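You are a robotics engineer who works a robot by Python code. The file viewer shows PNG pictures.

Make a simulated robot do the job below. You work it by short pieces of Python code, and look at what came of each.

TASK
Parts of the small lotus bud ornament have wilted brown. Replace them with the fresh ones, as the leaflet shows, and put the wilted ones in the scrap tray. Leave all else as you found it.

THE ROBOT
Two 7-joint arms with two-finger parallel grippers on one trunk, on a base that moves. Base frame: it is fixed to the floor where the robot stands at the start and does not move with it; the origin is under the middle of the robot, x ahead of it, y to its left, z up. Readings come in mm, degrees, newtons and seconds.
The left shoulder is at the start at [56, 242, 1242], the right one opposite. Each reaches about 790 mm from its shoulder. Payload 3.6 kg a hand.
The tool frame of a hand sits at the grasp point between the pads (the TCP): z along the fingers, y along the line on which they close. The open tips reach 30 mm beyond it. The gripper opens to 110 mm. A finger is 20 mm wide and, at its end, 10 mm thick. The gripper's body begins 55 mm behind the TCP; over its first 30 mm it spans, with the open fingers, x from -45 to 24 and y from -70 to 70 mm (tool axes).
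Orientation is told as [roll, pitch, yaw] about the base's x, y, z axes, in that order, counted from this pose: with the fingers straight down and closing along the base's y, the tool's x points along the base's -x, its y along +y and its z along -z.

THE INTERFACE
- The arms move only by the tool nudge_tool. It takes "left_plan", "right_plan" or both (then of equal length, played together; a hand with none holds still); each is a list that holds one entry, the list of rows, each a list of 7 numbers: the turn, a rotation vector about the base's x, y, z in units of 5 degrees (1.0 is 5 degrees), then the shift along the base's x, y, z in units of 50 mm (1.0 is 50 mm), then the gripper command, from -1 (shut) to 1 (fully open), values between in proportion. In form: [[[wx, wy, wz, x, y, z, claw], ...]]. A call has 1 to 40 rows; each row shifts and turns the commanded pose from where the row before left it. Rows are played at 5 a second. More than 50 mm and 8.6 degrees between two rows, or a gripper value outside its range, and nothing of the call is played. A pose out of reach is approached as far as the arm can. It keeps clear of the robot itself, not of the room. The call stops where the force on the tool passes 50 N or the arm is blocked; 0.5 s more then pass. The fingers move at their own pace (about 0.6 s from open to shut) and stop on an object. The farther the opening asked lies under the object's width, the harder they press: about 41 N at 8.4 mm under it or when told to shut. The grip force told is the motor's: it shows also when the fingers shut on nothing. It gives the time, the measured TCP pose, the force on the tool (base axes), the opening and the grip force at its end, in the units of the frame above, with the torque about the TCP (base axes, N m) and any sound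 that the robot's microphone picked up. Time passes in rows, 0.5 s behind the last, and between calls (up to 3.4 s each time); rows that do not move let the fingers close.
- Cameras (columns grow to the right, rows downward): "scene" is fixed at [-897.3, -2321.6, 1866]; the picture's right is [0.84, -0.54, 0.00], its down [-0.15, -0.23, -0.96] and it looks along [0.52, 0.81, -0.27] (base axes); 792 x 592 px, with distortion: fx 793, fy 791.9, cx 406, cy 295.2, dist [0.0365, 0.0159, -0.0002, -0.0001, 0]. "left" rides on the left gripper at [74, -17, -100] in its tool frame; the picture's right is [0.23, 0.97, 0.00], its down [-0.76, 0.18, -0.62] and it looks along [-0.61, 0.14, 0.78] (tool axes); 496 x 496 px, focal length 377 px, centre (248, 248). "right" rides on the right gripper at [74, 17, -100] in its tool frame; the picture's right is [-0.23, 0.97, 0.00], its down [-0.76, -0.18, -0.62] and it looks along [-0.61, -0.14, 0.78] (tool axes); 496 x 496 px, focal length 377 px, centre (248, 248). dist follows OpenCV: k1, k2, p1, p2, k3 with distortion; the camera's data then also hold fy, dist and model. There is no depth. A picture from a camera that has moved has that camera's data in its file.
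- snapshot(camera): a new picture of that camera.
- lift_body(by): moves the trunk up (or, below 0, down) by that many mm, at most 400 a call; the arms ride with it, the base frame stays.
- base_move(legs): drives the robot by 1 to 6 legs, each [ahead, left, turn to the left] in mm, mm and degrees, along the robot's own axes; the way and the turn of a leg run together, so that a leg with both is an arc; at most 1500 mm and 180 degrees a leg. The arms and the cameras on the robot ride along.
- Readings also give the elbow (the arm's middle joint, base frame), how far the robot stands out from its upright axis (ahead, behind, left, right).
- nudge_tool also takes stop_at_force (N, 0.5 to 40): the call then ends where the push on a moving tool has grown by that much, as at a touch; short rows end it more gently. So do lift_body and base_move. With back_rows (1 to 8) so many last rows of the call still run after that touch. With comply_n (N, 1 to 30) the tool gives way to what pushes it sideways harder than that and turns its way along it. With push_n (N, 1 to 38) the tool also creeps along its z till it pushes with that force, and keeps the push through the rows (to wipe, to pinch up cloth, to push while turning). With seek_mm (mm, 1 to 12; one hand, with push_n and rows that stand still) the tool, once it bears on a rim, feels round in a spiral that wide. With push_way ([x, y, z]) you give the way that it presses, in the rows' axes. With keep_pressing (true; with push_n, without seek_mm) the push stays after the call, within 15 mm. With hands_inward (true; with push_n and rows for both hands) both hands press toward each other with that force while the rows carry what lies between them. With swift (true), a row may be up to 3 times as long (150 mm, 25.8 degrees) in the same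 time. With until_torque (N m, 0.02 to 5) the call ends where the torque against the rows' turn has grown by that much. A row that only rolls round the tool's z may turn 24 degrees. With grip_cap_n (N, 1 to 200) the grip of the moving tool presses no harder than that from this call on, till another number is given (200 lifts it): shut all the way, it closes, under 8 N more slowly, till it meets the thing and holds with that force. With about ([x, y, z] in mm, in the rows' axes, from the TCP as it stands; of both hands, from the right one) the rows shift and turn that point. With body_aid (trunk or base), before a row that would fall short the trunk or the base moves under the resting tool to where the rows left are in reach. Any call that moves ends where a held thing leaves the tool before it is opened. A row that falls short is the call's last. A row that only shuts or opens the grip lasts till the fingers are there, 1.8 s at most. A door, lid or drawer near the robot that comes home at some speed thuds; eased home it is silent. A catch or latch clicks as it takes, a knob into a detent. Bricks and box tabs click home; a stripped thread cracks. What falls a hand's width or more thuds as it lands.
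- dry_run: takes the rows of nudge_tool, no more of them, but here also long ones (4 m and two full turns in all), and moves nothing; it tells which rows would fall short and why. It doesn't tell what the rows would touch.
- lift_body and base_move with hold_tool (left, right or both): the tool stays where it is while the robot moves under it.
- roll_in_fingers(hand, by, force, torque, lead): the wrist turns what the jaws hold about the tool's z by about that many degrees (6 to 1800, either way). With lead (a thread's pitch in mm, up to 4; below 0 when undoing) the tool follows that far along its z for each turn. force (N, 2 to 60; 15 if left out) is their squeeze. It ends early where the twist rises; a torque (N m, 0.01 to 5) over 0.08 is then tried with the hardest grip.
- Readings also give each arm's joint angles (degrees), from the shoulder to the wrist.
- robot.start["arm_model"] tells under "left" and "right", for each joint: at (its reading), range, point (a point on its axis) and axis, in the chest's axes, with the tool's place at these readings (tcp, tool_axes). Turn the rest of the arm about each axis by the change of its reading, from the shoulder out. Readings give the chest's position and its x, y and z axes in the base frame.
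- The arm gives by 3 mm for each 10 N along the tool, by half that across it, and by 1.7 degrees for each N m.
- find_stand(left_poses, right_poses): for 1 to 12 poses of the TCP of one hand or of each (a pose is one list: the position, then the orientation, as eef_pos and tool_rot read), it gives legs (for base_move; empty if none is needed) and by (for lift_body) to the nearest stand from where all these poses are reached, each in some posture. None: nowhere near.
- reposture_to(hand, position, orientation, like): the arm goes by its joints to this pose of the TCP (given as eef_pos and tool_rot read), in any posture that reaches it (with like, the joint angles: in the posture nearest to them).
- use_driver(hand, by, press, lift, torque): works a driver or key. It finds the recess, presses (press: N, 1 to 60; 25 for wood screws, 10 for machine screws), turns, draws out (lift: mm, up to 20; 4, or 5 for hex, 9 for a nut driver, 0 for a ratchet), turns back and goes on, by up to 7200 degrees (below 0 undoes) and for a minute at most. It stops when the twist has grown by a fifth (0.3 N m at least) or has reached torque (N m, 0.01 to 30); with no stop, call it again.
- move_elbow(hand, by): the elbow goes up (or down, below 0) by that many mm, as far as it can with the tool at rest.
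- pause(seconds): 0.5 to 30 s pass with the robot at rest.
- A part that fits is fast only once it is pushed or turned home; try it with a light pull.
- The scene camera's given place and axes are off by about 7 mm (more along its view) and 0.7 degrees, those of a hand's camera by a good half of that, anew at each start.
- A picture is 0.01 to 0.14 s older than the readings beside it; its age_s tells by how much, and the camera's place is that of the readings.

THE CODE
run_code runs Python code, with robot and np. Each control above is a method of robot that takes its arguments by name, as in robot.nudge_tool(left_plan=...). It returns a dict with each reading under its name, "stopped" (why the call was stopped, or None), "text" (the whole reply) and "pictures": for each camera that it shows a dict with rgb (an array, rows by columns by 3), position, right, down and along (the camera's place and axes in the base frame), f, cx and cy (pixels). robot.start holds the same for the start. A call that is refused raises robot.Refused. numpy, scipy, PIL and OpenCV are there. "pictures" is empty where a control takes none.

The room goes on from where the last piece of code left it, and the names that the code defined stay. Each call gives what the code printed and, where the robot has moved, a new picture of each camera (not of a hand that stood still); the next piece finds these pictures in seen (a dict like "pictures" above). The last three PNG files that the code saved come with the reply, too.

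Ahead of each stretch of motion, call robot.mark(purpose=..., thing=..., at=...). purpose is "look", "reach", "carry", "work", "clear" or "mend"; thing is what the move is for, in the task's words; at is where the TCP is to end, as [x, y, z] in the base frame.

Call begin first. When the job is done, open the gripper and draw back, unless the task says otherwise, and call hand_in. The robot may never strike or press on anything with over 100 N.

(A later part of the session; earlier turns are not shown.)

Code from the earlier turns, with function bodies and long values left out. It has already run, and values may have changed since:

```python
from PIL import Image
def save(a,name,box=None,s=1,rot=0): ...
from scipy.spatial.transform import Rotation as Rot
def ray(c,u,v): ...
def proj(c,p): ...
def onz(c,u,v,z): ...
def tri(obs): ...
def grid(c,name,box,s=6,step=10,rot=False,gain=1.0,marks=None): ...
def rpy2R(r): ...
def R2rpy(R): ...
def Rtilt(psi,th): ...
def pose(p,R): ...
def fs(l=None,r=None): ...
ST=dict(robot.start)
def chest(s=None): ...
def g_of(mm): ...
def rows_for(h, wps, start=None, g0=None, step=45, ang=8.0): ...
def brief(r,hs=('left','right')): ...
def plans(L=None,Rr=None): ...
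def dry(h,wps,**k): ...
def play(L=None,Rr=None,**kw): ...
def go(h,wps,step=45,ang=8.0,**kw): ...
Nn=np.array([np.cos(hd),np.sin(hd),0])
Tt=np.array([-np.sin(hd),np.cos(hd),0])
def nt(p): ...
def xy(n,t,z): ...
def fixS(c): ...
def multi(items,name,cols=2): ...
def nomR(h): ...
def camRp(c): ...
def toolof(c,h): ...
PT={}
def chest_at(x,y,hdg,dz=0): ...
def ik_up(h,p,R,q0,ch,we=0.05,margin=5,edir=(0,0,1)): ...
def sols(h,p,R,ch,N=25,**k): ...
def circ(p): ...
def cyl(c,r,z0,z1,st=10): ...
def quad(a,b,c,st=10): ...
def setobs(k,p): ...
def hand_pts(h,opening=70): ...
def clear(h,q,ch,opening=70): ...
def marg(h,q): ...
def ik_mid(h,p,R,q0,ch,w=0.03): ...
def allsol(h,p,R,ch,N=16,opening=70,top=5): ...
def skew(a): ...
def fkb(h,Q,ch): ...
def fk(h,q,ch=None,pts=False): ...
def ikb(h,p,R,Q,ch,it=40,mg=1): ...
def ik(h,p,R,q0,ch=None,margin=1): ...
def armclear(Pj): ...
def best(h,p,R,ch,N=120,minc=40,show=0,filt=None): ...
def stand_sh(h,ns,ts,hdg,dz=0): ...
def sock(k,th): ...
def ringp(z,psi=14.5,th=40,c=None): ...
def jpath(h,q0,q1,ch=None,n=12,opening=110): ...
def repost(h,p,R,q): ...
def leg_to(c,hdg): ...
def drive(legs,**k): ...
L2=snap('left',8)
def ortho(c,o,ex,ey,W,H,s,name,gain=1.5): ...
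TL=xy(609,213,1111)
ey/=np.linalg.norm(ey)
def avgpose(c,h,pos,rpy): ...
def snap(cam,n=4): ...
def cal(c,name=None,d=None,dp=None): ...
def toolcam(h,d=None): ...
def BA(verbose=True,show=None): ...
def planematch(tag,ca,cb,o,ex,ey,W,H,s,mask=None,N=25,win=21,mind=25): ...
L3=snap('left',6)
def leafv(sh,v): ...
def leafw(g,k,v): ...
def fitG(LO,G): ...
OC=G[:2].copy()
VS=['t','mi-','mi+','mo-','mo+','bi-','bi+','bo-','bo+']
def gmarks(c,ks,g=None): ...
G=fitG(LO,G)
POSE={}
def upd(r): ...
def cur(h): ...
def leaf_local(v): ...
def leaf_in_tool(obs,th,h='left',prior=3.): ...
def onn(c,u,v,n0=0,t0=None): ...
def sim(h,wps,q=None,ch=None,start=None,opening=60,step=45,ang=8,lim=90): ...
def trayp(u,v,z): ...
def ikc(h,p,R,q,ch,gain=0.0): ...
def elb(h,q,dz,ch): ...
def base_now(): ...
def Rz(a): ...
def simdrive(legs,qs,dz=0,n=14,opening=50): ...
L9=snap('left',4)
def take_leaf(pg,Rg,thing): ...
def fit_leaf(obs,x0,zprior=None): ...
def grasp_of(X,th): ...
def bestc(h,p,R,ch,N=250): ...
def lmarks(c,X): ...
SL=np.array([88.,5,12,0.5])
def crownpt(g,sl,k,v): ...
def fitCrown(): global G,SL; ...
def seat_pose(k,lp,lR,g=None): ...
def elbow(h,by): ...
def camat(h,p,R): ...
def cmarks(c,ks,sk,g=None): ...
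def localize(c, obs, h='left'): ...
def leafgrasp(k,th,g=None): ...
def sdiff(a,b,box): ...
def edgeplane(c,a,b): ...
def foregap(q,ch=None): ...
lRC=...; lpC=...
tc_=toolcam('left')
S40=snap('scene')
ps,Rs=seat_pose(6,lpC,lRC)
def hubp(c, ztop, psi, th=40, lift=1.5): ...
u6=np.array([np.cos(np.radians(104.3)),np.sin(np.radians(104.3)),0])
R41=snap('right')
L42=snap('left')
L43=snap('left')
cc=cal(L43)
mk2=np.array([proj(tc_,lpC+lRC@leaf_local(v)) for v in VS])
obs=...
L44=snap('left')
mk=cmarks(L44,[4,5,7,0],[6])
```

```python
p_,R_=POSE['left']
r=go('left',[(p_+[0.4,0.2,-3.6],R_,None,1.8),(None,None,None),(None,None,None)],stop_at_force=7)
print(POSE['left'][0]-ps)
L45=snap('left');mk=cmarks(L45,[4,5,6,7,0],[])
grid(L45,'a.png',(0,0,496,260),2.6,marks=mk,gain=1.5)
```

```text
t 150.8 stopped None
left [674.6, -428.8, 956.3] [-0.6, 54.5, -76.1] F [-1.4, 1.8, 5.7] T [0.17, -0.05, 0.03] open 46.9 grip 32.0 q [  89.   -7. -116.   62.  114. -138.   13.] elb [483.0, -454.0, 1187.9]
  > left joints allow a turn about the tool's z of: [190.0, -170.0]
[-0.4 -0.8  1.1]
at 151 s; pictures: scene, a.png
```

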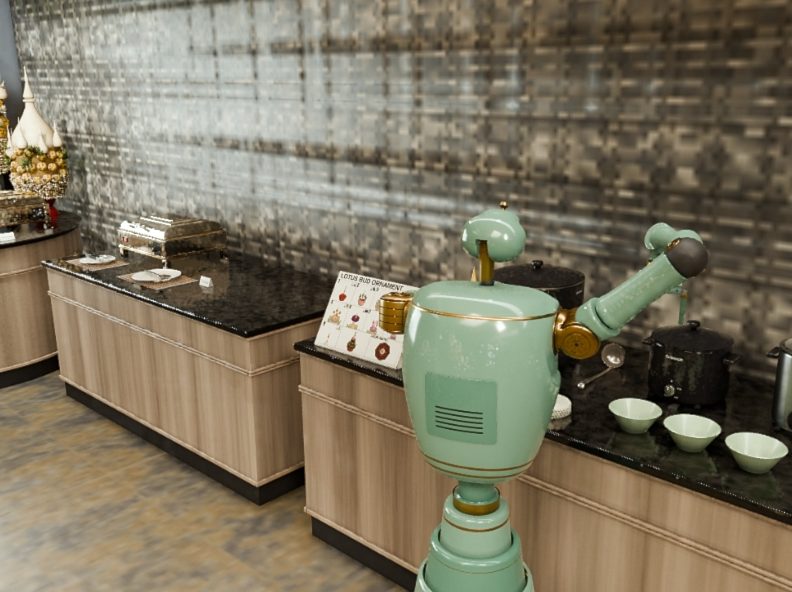

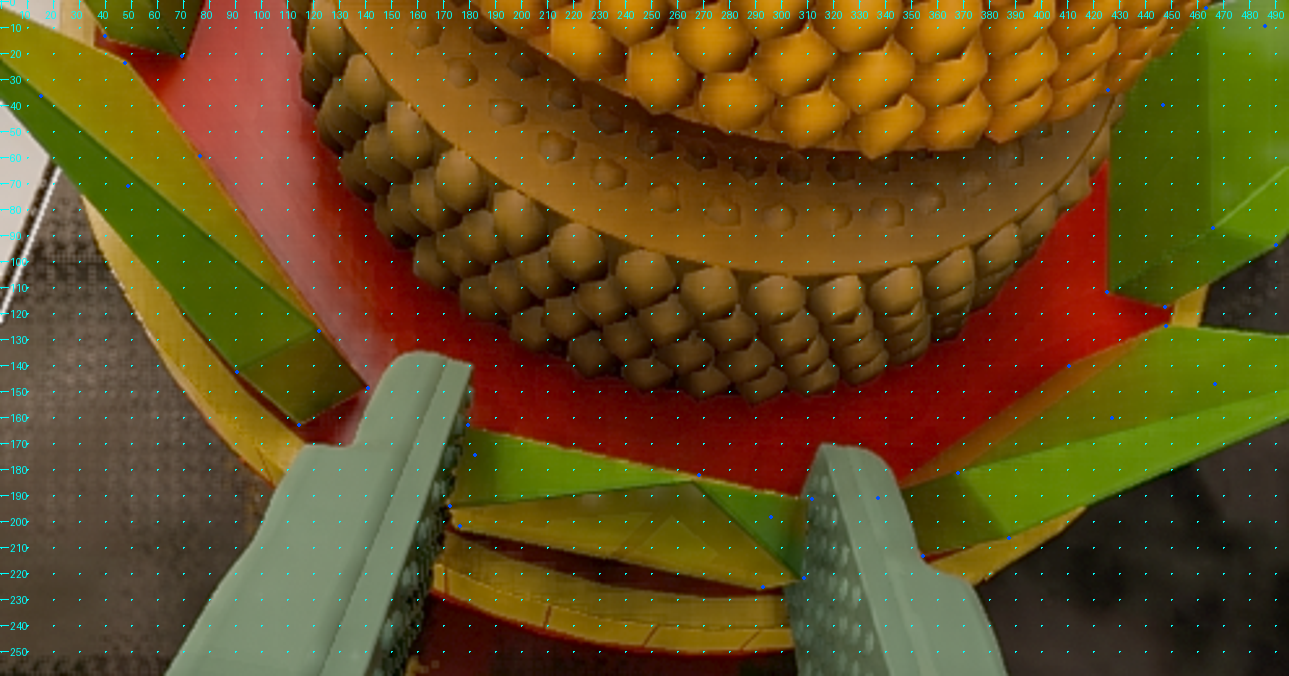

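```python
p_,R_=POSE['left']
wret=[(p_-45*u6+[0,0,50],R_,None),(xy(410,-610,1070),Rtilt(100,41),None),(xy(365,-480,1110),Rtilt(92,42),None),(xy(375,-340,1120),Rtilt(75,42),None)]
q=sim('left',wret,opening=60)
_,_,Pj=fk('left',q,chest(),True);print([np.round(nt(x)).tolist() for x in Pj[[1,3,5]]])
for hd_ in(14.3,59.3):
    print(hd_);q_=sim('left',[(xy(450,-450,1090),Rtilt(hd_+10,40),None),(*hubp(OC,1000,hd_),None),(*hubp(OC,950,hd_),None),(*hubp(OC,1240,hd_),None),(xy(390,-320,1200),Rtilt(60,40),None)],q=q,opening=50,lim=-100)
```

```text
[ 523. -648. 1006.] 2 r q [  96.  -13. -117.   62.  128. -144.   19.] err 0.0 dq 7 E [ 337. -604. 1225.] {'stack': (48, 'hand')}
[ 410. -610. 1070.] 4 r q [ 115.    5. -117.  108.  139. -138.   35.] err 0.0 dq 14 E [ 308. -510. 1327.] {'stack': (54, 'hand')}
[ 365. -480. 1110.] 4 r q [ 118.   37. -114.  130.  128. -145.   22.] err 0.0 dq 9 E [ 207. -370. 1326.] {'stack': (51, 'hand')}
[ 375. -340. 1120.] 4 r q [  90.   69.  -81.  128.   85. -122.  -45.] err 0.0 dq 20 E [  62. -298. 1228.] {'stack': (66, 'hand')}
[[24.0, -609.0, 1238.0], [62.0, -298.0, 1228.0], [301.0, -460.0, 1247.0]]
14.3
[ 450. -450. 1090.] 7 r q [  82.   67.  -79.  128.   63.  -72. -100.] err 0.0 dq 9 E [  71. -301. 1208.] {}
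[ 514. -491. 1028.] 3 r q [  77.   55.  -83.  114.   54.  -59. -111.] err 0.0 dq 5 E [ 131. -322. 1174.] {}
[ 514. -491.  978.] 2 r q [  70.   53.  -84.  110.   45.  -54. -110.] err 0.0 dq 5 E [ 130. -328. 1150.] {}
[ 514. -491. 1268.] 7 r q [ 107.   52.  -75.  109.   97.  -83. -116.] err 0.0 dq 8 E [ 150. -326. 1287.] {}
[ 390. -320. 1200.] 6 r q [ 106.   75.  -85.  124.   86. -104.  -75.] err 0.0 dq 8 E [  30. -297. 1261.] {}
59.3
[ 450. -450. 1090.] 4 r q [  89.   46.  -87.  122.   86. -134.  -28.] err 0.0 dq 6 E [ 182. -339. 1212.] {}
[ 518. -503. 1028.] 3 r q [  82.   34.  -89.  109.   66. -117.  -43.] err 0.0 dq 7 E [ 227. -380. 1170.] {}
[ 518. -503.  978.] 2 r q [  77.   33.  -92.  105.   58. -111.  -44.] err 0.0 dq 4 E [ 224. -386. 1147.] {}
[ 518. -503. 1268.] 7 r q [ 108.   32.  -77.  104.  105. -137.  -45.] err 0.0 dq 7 E [ 237. -388. 1302.] {}
[ 390. -320. 1200.] 6 r q [  88.   73.  -63.  124.   87. -110.  -76.] err 0.0 dq 8 E [  38. -296. 1234.] {}
at 151 s; pictures: none, as the robot has not moved
```

```python
robot.mark(purpose="clear",thing="fresh leaf",at=[float(a) for a in wret[-1][0]])
g60=g_of(60)
rows=[[0,0,0,0,0,0,g60]]*2+rows_for('left',wret,g0=g60,step=40)
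r=play(rows,None)
L46=snap('left');S46=snap('scene')
print(nt(POSE['left'][0]),nt(r['left_elbow']))
```

```text
t 155.7 stopped None
left [455.4, -215.9, 1118.4] [-0.5, 47.7, -105.2] F [0.2, -0.3, 0.2] T [-0.03, 0.0, 0.03] open 59.8 grip 0.1 q [ 100.   70.  -93.  128.   84. -118.  -45.] elb [143.7, -266.2, 1245.2]
  > left joints allow a turn about the tool's z of: [120.0, -210.0]
[ 375.3 -336.3 1118.4] [  62.2 -296.1 1245.2]
at 156 s; pictures: scene, left
```

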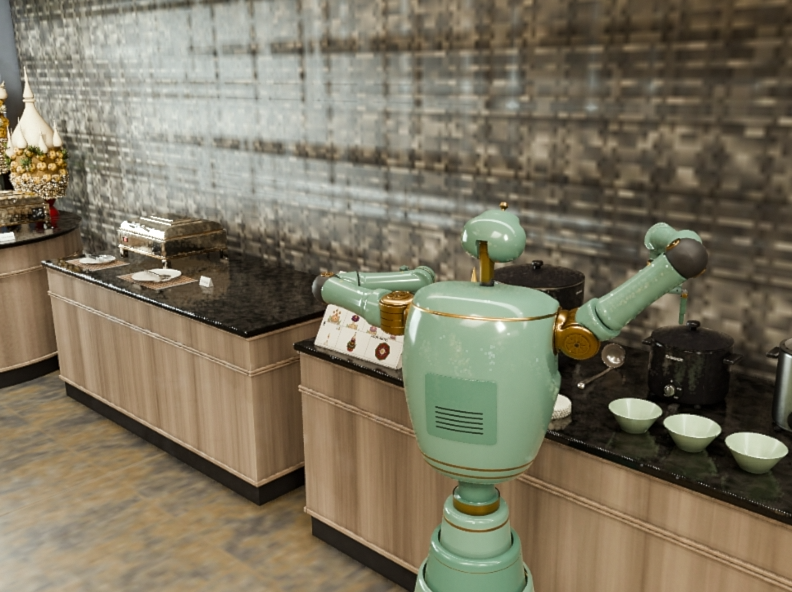

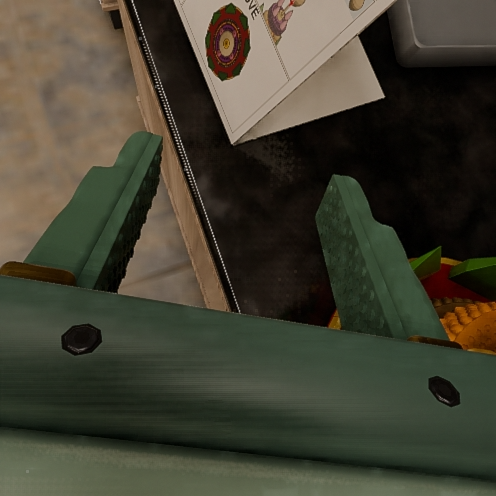

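```python
ims=[(n,globals()[n]) for n in['L1','L2','L3','L8','L9','L10']]
multi([(c,(0,0,496,496),0.9,dict(step=100)) for n,c in ims],'a.png',cols=3)
```

```text
at 156 s; pictures: a.png
```

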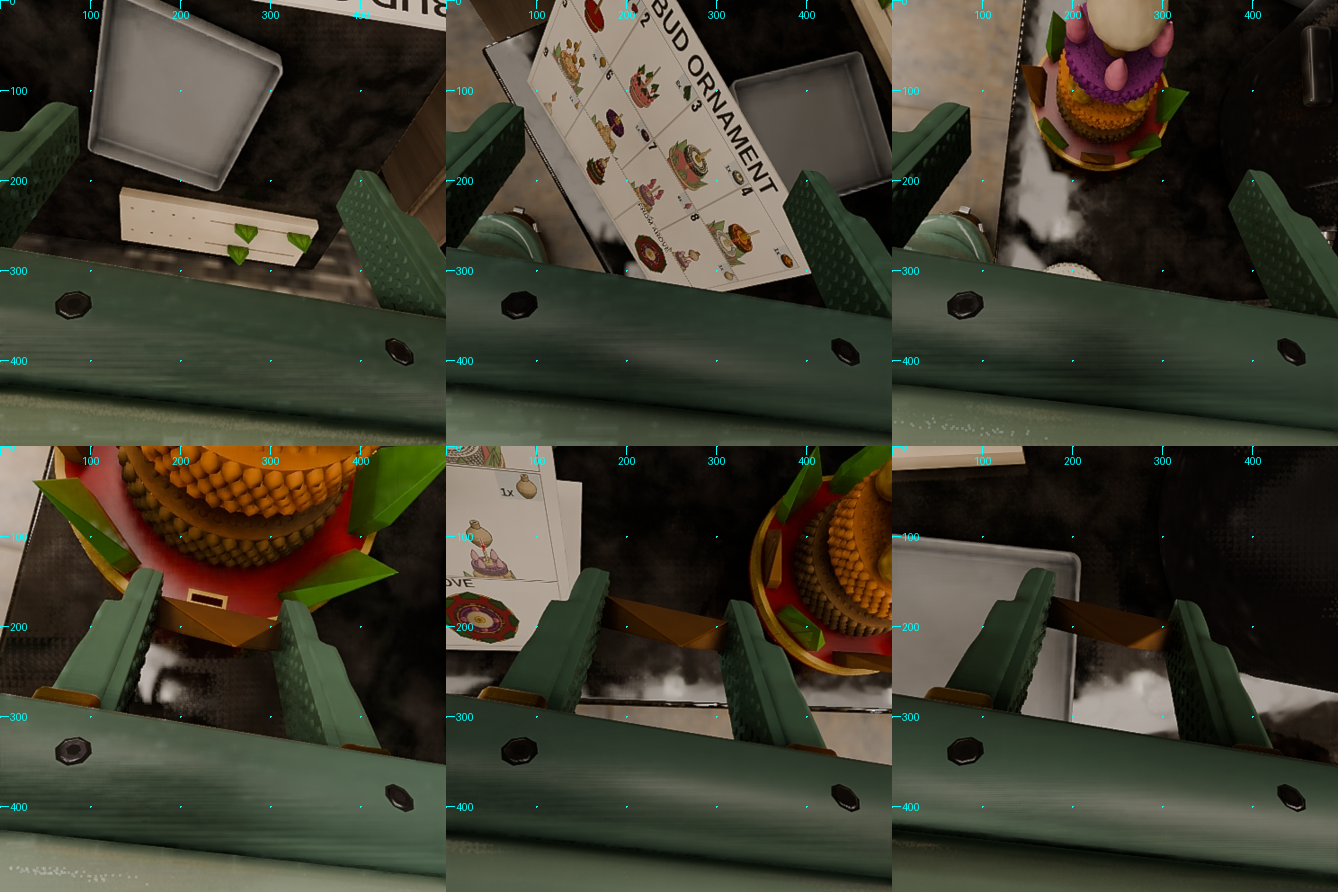

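```python
print(TL,ey)
multi([(L9,(0,20,120,160),5,dict(step=50)),(L2,(85,60,175,165),6.5,dict(step=50)),(L2,(195,70,345,320),2.8,dict(step=50)),(S40,(440,260,510,400),5,dict(step=20))],'a.png',cols=2)
```

```text
[ 523.4  377.2 1111. ] [-0.5 -0.1 -0.9]
at 156 s; pictures: a.png
```

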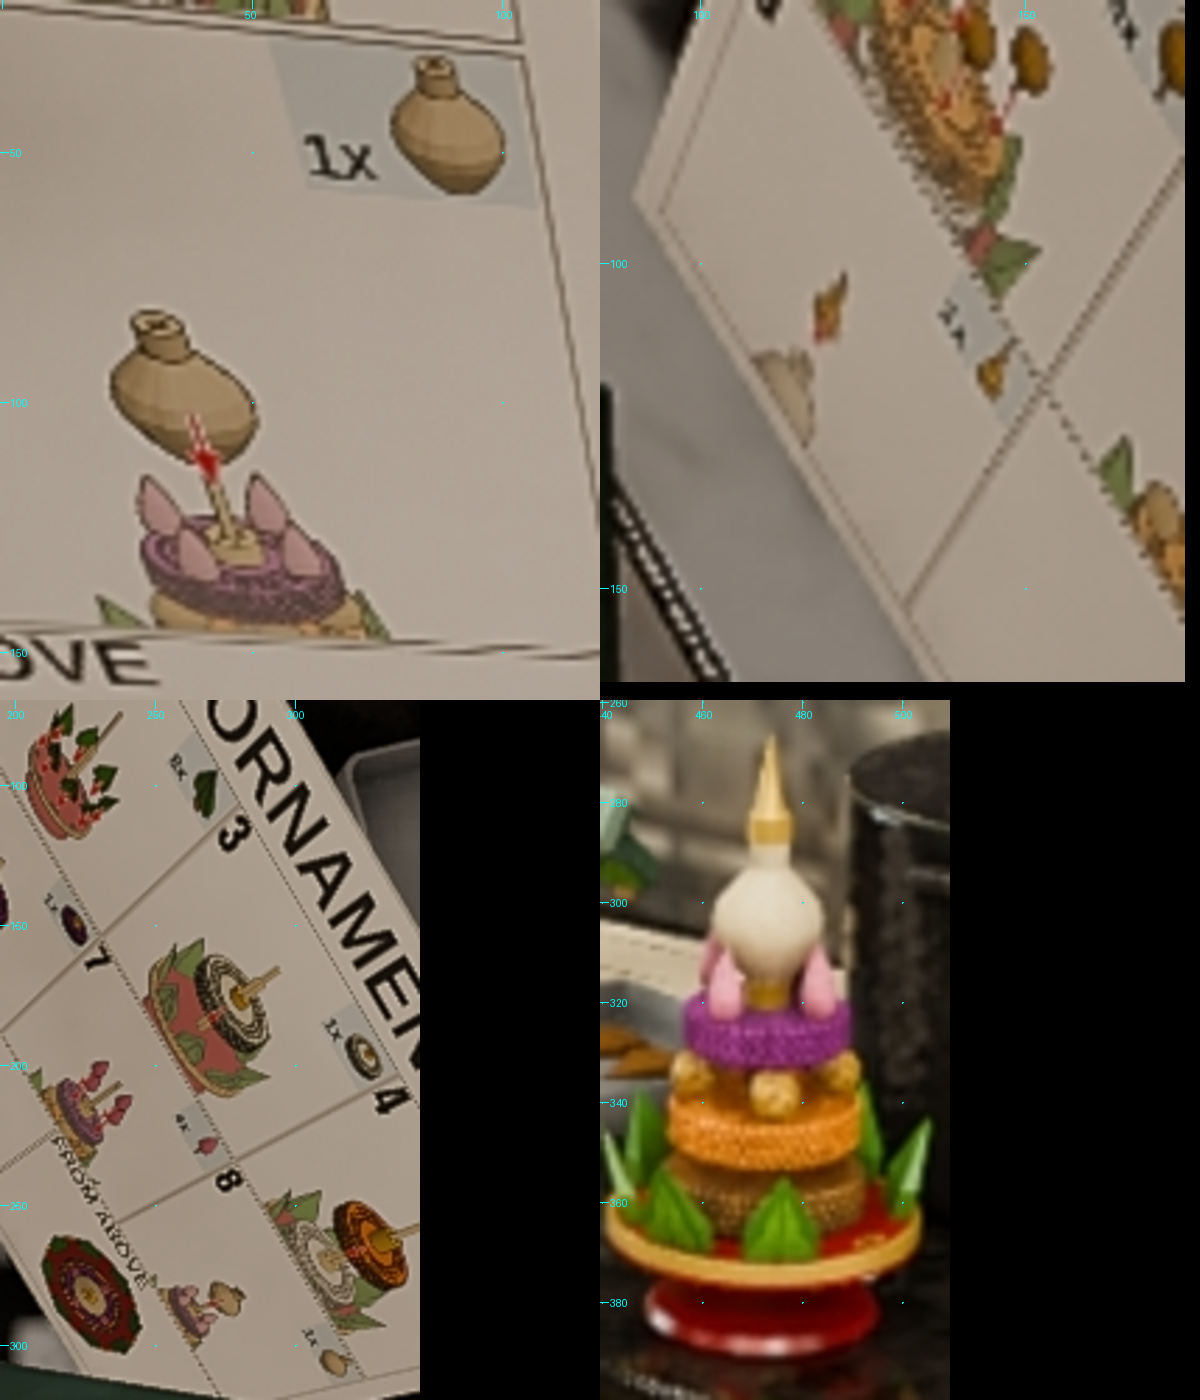

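```python
from PIL import ImageDraw
def ntmap(c,z,name=None,n0=1100,t0=-250,W=1000,H=760,s=1.2,circles=(),gain=1.6):
    im=Image.fromarray(ortho(cal(c),xy(n0,t0,z),-Tt3,-Nn3,W,H,s,None,gain));d=ImageDraw.Draw(im)
    for n in range(n0//50*50,n0-H,-50):
        d.text((2,(n0-n)*s-5),str(n),fill=(0,255,255))
        for t in range(t0//50*50,t0-W,-50):
            x,y=(t0-t)*s,(n0-n)*s;d.ellipse([x-1,y-1,x+1,y+1],fill=(0,255,255))
    for t in range(t0//50*50,t0-W,-50): d.text(((t0-t)*s-10,2),str(t),fill=(0,255,255))
    for n,t,r_ in circles: d.ellipse([(t0-t-r_)*s,(n0-n-r_)*s,(t0-t+r_)*s,(n0-n+r_)*s],outline=(255,0,0))
    if name: im.save(name)
    return im
Nn3=np.r_[Nn[:2],0];Tt3=np.r_[Tt[:2],0]
circ_=[(530,-492,112),(497,-805,70),(908,-519,170),(545,-1071,80)]
ntmap(S40,846,'a.png',circles=circ_);ntmap(R41,846,'b.png',circles=circ_);ntmap(L3,846,'c.png',circles=circ_)
```

```text
at 156 s; pictures: a.png, b.png, c.png
```

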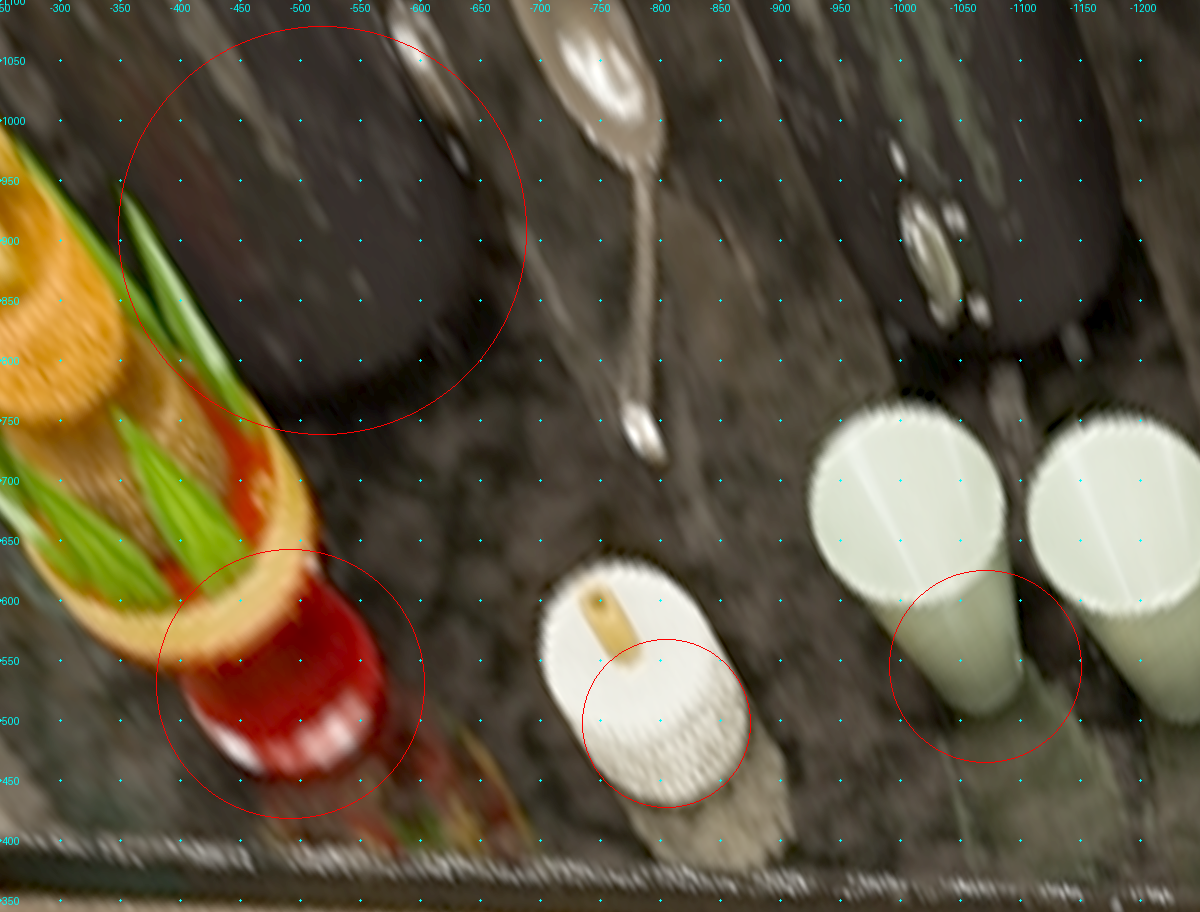

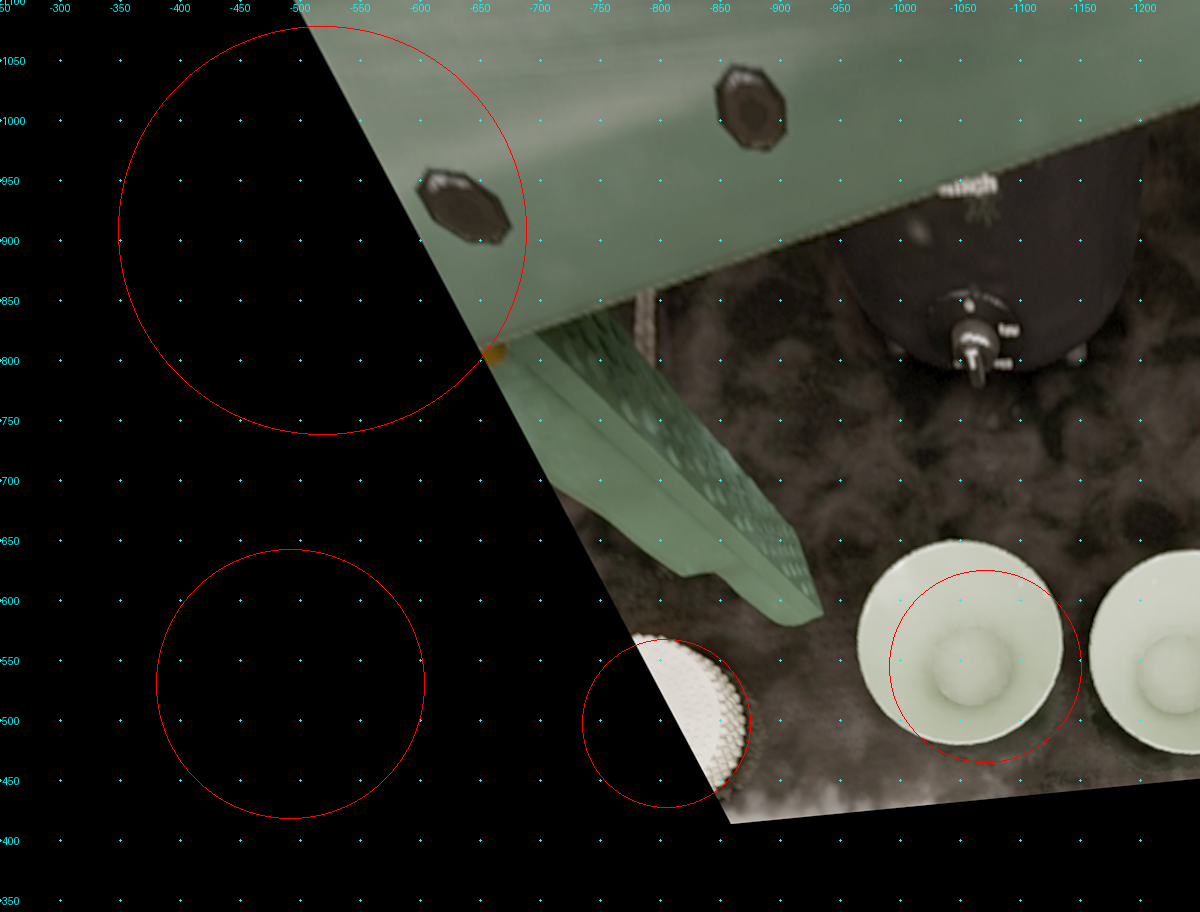

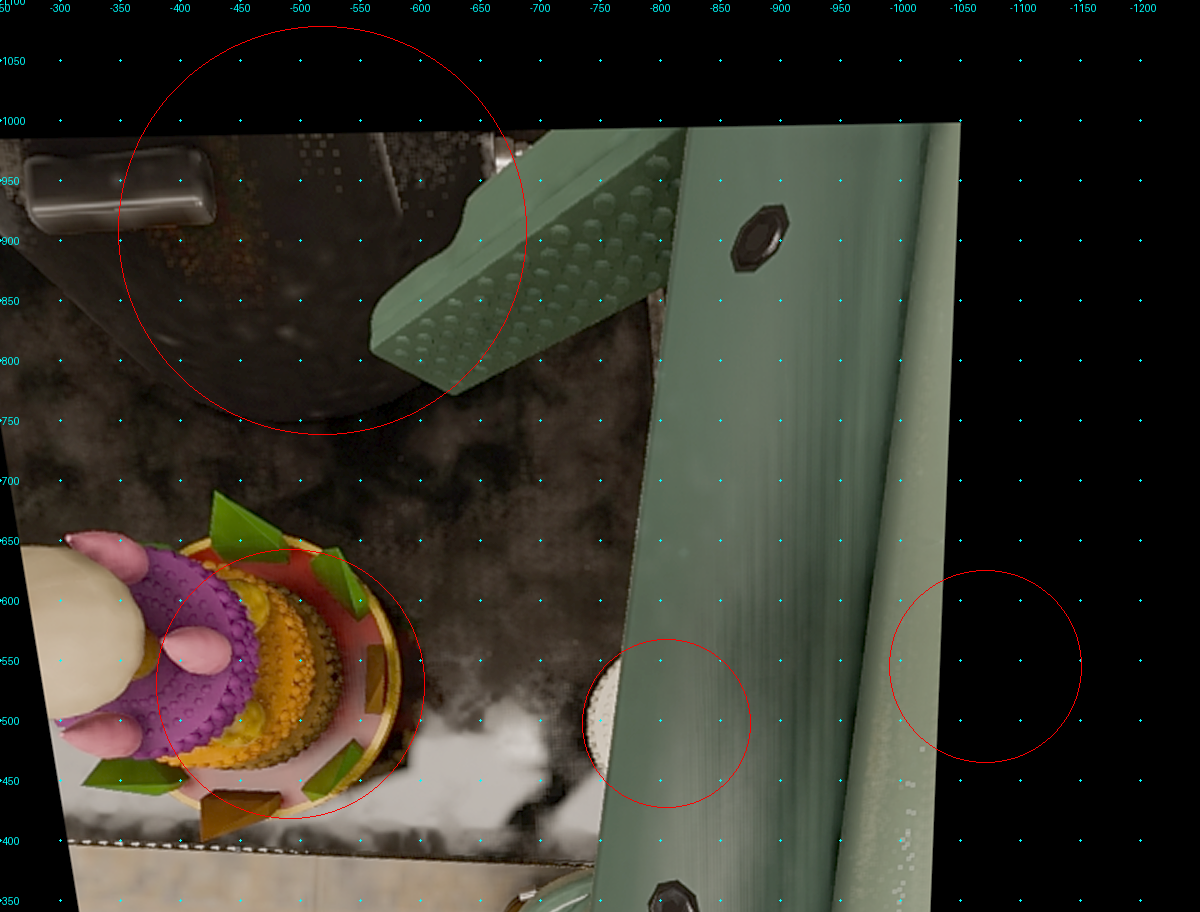

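```python
def Rlow(psi,th): return Rtilt(psi,th)@np.diag([-1.,-1,1])
def budp(c,z,psi=59.3,th=30,back=14): R=Rlow(psi,th);return np.r_[c[:2],z]-back*R[:,2],R
def hv(psi): return np.array([np.cos(np.radians(psi)),np.sin(np.radians(psi)),0])
qR=np.array(ST['right_joint angles'])
for th_ in(20,30,40):
    print('theta',th_)
    pb,Rb_=budp(OC,1124,th=th_)
    sim('right',[(xy(430,-800,1200),Rlow(59,50),None),(pb-130*hv(59.3)+[0,0,30],Rb_,None),(pb,Rb_,None),(pb+[0,0,90],Rb_,None),(xy(520,-1000,1230),Rlow(75,th_),None)],q=qR,opening=90,lim=-100)
    best('right',pb,Rb_,chest(),show=3)
ntmap(L46,846,'a.png',n0=850,t0=-50,W=600,H=520,s=1.8,circles=[(530,-492,112),(490,-298,56)])
```

```text
theta 20
[ 430. -800. 1200.] 8 r q [-35. 146.  69. 139. 100. -69. 106.] err 0.0 dq 20 E [  408. -1149.  1437.] {}
[ 425. -589. 1159.] 5 r q [-65. 146.  76. 135.  43. -68. 117.] err 314.5 dq 39 E [  479. -1123.  1318.] {}
[ 520. -501. 1129.] 3 r q [-65. 146.  70. 121.  35. -49. 109.] err 214.3 dq 7 E [  480. -1124.  1316.] {}
[ 520. -501. 1219.] 2 r q [-65. 146.  80. 120.  46. -52. 101.] err 205.4 dq 5 E [  479. -1123.  1321.] {}
[  520. -1000.  1230.] 12 r q [-49.  77.  74. 139. 111. -43.  10.] err 159.2 dq 22 E [  256. -1369.  1206.] {}
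     [ 100.   -8. -102.   82.   43.  -74.  114.] m 15 c 115 E [ 448. -899. 1252.]
     [ 103.   -9. -106.   82.   44.  -72.  117.] m 14 c 115 E [ 445. -896. 1267.]
     [ 72.  -9. -71.  82.  26. -82.  85.] m 14 c 115 E [ 423. -900. 1122.]
theta 30
[ 430. -800. 1200.] 8 r q [-35. 146.  69. 139. 100. -69. 106.] err 0.0 dq 20 E [  408. -1149.  1437.] {}
[ 426. -588. 1161.] 5 r q [-65. 146.  79. 133.  57. -67. 110.] err 317.8 dq 40 E [  479. -1123.  1320.] {}
[ 521. -500. 1131.] 3 r q [-65. 146.  73. 120.  49. -49. 100.] err 215.3 dq 7 E [  480. -1123.  1317.] {}
[ 521. -500. 1221.] 2 r q [-65. 146.  80. 124.  64. -65.  99.] err 219.9 dq 14 E [  479. -1123.  1320.] {}
[  520. -1000.  1230.] 12 r q [-60.  83.  89. 137. 117. -55.  18.] err 301.4 dq 31 E [  276. -1365.  1232.] {}
     [ 95.  -8. -91.  78.  54. -77.  98.] m 15 c 113 E [ 447. -897. 1231.]
     [ 96.  -8. -91.  78.  54. -77.  98.] m 15 c 113 E [ 447. -897. 1233.]
     [ 97.  -8. -93.  78.  55. -77.  99.] m 15 c 113 E [ 447. -897. 1238.]
theta 40
[ 430. -800. 1200.] 8 r q [-35. 146.  69. 139. 100. -69. 106.] err 0.0 dq 20 E [  408. -1149.  1437.] {}
[ 427. -587. 1163.] 5 r q [-65. 146.  82. 137.  76. -78. 110.] err 258.1 dq 57 E [  479. -1123.  1322.] {}
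[ 522. -499. 1133.] 3 r q [-65. 146.  75. 118.  64. -50.  91.] err 355.7 dq 34 E [  479. -1123.  1318.] {}
[ 522. -499. 1223.] 2 r q [-65. 146. 112. 112.  76. -76.  78.] err 345.0 dq 31 E [  473. -1126.  1335.] {}
[  520. -1000.  1230.] 12 r q [-56.  89.  89. 133. 123. -70.  26.] err 303.6 dq 17 E [  304. -1354.  1247.] {}
     [ 97. -11. -88.  71.  69. -80.  89.] m 12 c 106 E [ 439. -886. 1244.]
     [101. -11. -93.  71.  71. -76.  90.] m 12 c 106 E [ 438. -886. 1260.]
     [ 93. -11. -82.  71.  65. -84.  87.] m 12 c 106 E [ 438. -884. 1222.]
at 156 s; pictures: a.png
```

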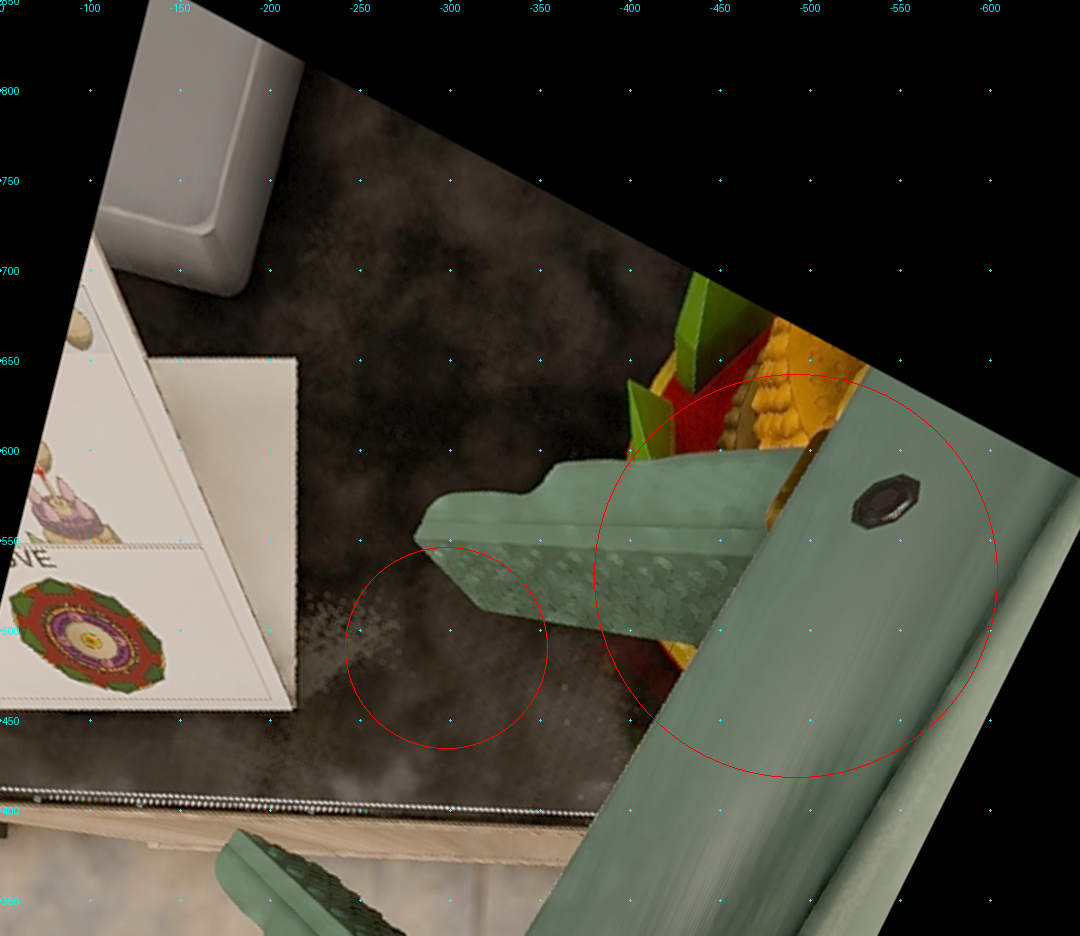

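```python
PSB,THB=68.,33.
pb,Rb_=budp(OC,1124,PSB,THB)
p1,R1=xy(470,-760,1180),Rlow(85,THB)
b=best('right',p1,R1,chest(),show=4,filt=lambda Q:(Q[:,5]<0)&(Q[:,2]<0))
q1,e=ik('right',p1,R1,np.array([85,30,-80,120,70,-70,90.]),chest());print(np.round(q1),e)
jpath('right',qR,q1,n=9)
pw,Rw=xy(540,-1000,1190),Rlow(80,THB)
qe=sim('right',[(pb-75*hv(PSB)+[0,0,20],Rb_,None),(pb,Rb_,None),(pb+[0,0,90],Rb_,None),(pw,Rw,None)],q=q1,opening=92,lim=60)
for nm,(p_,R_) in {'p1':(p1,R1),'pre':(pb-75*hv(PSB)+[0,0,20],Rb_),'wait':(pw,Rw)}.items():
    c=camat('right',p_,R_);print(nm,np.round(nt(c['position'])),[np.round(proj(c,np.r_[OC,z])).tolist() for z in(1248,1150,1082,986,922)],'tcp',np.round(proj(c,p_+14*R_[:,2])))
```

```text
[ 94.  47. -77. 136.  76. -66.  67.] m 8 c 340 E [  471. -1187.  1235.]
     [ 86.  45. -68. 136.  78. -72.  65.] m 8 c 311 E [  473. -1180.  1206.]
     [ 95.  47. -78. 136.  75. -65.  67.] m 8 c 344 E [  471. -1188.  1239.]
     [ 96.  47. -79. 136.  75. -65.  67.] m 8 c 346 E [  471. -1188.  1241.]
[ 94.  47. -77. 136.  76. -66.  67.] 2.824522686296712e-13
0.0 tcp [ 776. -952. 1242.] z [0.0, 0.0, -1.0] E [  587. -1171.  1450.] {}
0.12 tcp [ 796. -966. 1207.] z [0.05, 0.12, -0.99] E [  599. -1210.  1397.] {}
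0.25 tcp [ 811. -954. 1171.] z [0.09, 0.24, -0.97] E [  619. -1230.  1340.] {}
0.38 tcp [ 821. -916. 1141.] z [0.13, 0.35, -0.93] E [  647. -1229.  1286.] {}
0.5 tcp [ 822. -857. 1124.] z [0.15, 0.46, -0.87] E [  681. -1208.  1243.] {}
0.62 tcp [ 809. -787. 1123.] z [0.17, 0.57, -0.81] E [  717. -1171.  1214.] {}
0.75 tcp [ 779. -714. 1137.] z [0.17, 0.67, -0.72] E [  750. -1122.  1202.] {}
0.88 tcp [ 731. -647. 1158.] z [0.14, 0.76, -0.63] E [  775. -1064.  1209.] {}
1.0 tcp [ 666. -595. 1180.] z [0.07, 0.84, -0.54] E [  789. -1004.  1233.] {}
[ 476. -559. 1152.] 5 r q [ 94.   4. -85. 101.  61. -86.  95.] err 0.0 dq 10 E [ 476. -955. 1227.] {'stack': (39, 'hand')}
[ 523. -501. 1132.] 2 r q [ 92.  -5. -85.  78.  57. -71.  82.] err 0.0 dq 12 E [ 455. -913. 1217.] {'stack': (-1, 'hand')}
[ 523. -501. 1222.] 2 r q [101.  -6. -79.  76.  69. -77.  78.] err 0.0 dq 6 E [ 451. -908. 1268.] {'stack': (13, 'hand')}
[  540. -1000.  1190.] 12 r q [ 86.  95. -68. 131. 121. -49.   1.] err 0.0 dq 17 E [  285. -1361.  1247.] {'stack': (17, 'hand')}
p1 [ 403. -872. 1172.] [[329.0, 272.0], [312.0, 180.0], [300.0, 114.0], [282.0, 17.0], [270.0, -51.0]] tcp [240. 217.]
pre [ 380. -647. 1144.] [[293.0, 385.0], [261.0, 223.0], [238.0, 103.0], [202.0, -78.0], [176.0, -207.0]] tcp [240. 217.]
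wait [  464. -1106.  1182.] [[450.0, 221.0], [440.0, 153.0], [433.0, 105.0], [422.0, 35.0], [415.0, -13.0]] tcp [240. 217.]
at 156 s; pictures: none, as the robot has not moved
```

```python
p1,R1=xy(470,-735,1150),Rlow(82,THB)
q1,e=ik('right',p1,R1,np.array([95,35,-85,130,70,-66,75.]),chest());print(np.round(q1),e)
print('min z',min(fk('right',qR*(1-f)+q1*f)[0][2] for f in np.linspace(0,1,30)))
robot.mark(purpose="reach",thing="lotus bud with its finial",at=[float(a) for a in pb])
r=repost('right',p1,R1,q1)
R47=snap('right');S47=snap('scene')
grid(R47,'a.png',(150,0,420,330),3.4,rot=True,marks=np.r_[cmarks(R47,range(8),[]),proj(cal(R47),np.array([np.r_[OC,z] for z in(1248,1193,1175,1124,1082,1063)]))],gain=1.3)
```

```text
[ 94.  41. -84. 134.  65. -67.  77.] 3.696764251783195e-13
min z 1095.0385843736885
t 158.9 stopped None
right [659.7, -571.8, 1150.3] [0.0, -56.9, 81.9] F [0.0, 0.1, -0.4] T [0.02, 0.02, -0.02] open 109.7 grip 0.0 q [ 92.  41. -82. 134.  66. -69.  76.] elb [788.8, -972.7, 1224.5]
at 159 s; pictures: scene, right, a.png
```

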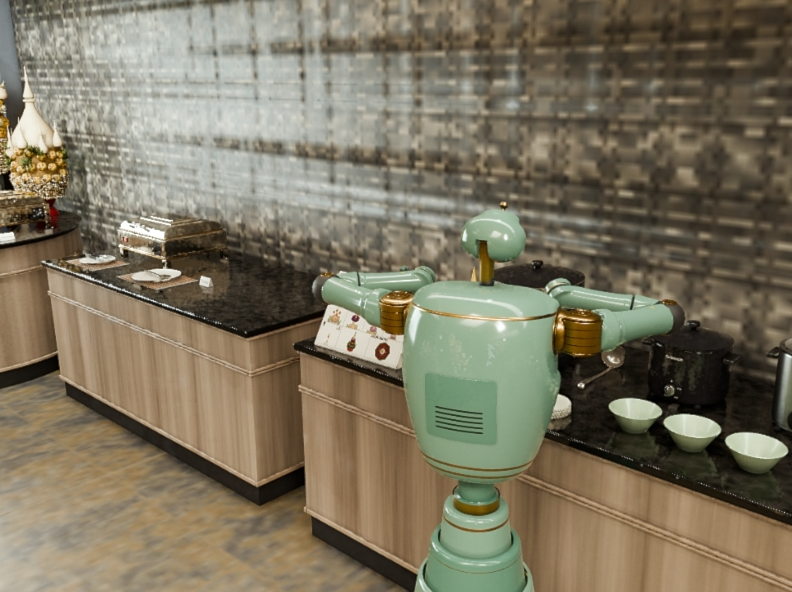

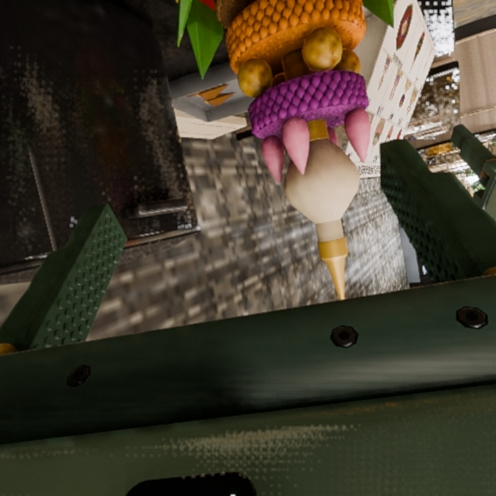

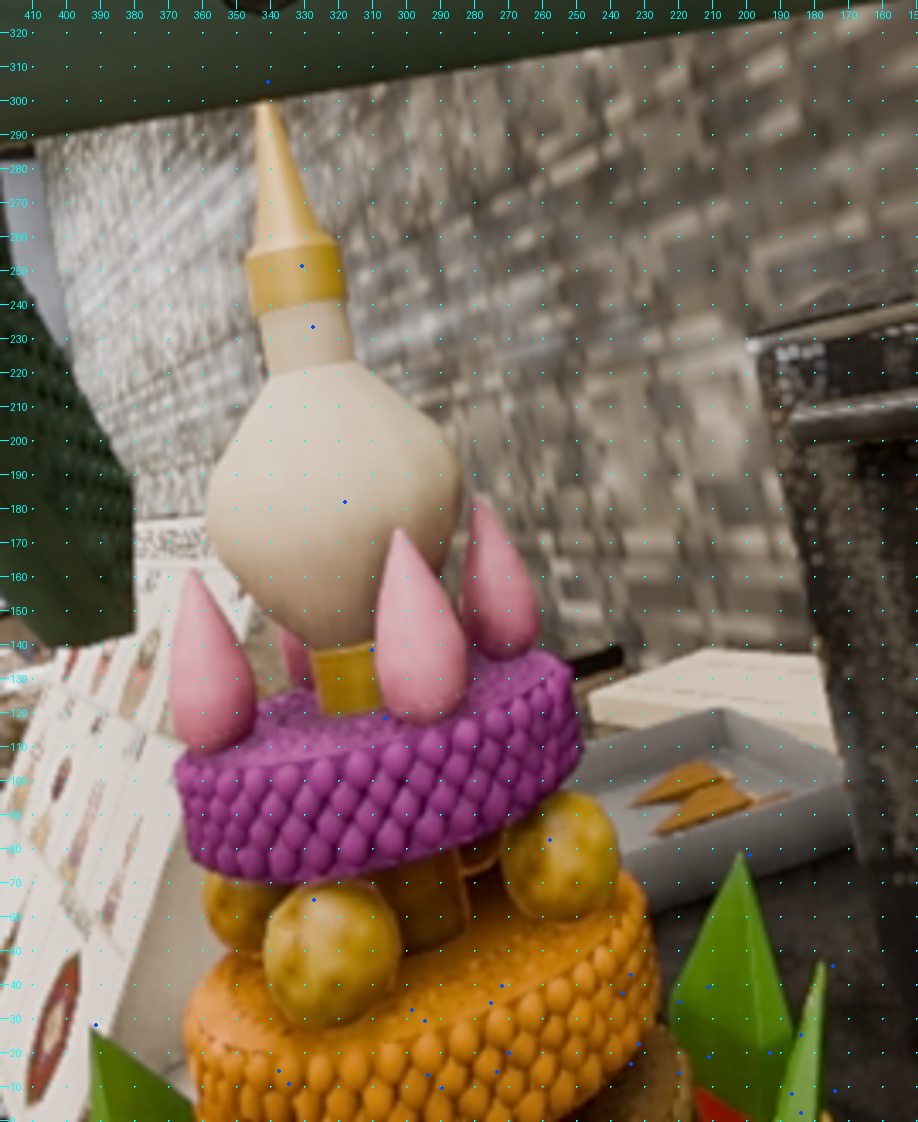

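```python
print({k:np.round(v,1).tolist() for k,v in PT.items() if not k.startswith('_')})
multi([(R47,(170,0,240,90),7,dict(gain=1.3)),(R47,(255,130,385,310),3.6,dict(gain=1.1)),(L3,(170,0,330,130),4,dict(gain=1.5)),(R47,(350,0,496,150),4,dict(gain=1.1))],'a.png')
multi([(R47,(80,185,150,260),8,dict(gain=2)),(R47,(360,125,430,205),8,dict(gain=2.5)),(R41,(80,185,150,260),8,dict(gain=1.5)),(R41,(360,125,430,205),8,dict(gain=1.5))],'b.png')
```

```text
{'A': [984.6, 464.0, 931.7], 'B': [1007.9, 349.1, 931.8], 'C': [1078.1, 362.7, 935.7], 'AbR': [1004.7, 442.4, 870.0], 'BbR': [1030.4, 329.2, 869.0], 'BbL': [1016.5, 374.1, 871.3], 'CbL': [1087.9, 389.3, 872.5], 'blkFL': [1102.8, 521.3, 873.5], 'whub': [705.2, -631.2, 894.7], 'tip-119': [590.4, -414.6, 982.2], 'tip151': [553.5, -263.8, 983.8], 'tip196': [540.8, -348.0, 985.2], 'leafletBR': [499.3, -77.0, 849.2], 'leafletBL': [379.7, 328.1, 849.2], 'trayFL': [943.3, 251.7, 887.2], 'tip16': [754.9, -293.7, 986.8], 'tip331': [742.0, -376.7, 986.8], 'tip286': [673.3, -427.4, 986.7], 'budF': [606.1, -333.1, 1116.4], 'budR': [657.5, -363.9, 1117.3]}
at 159 s; pictures: a.png, b.png
```

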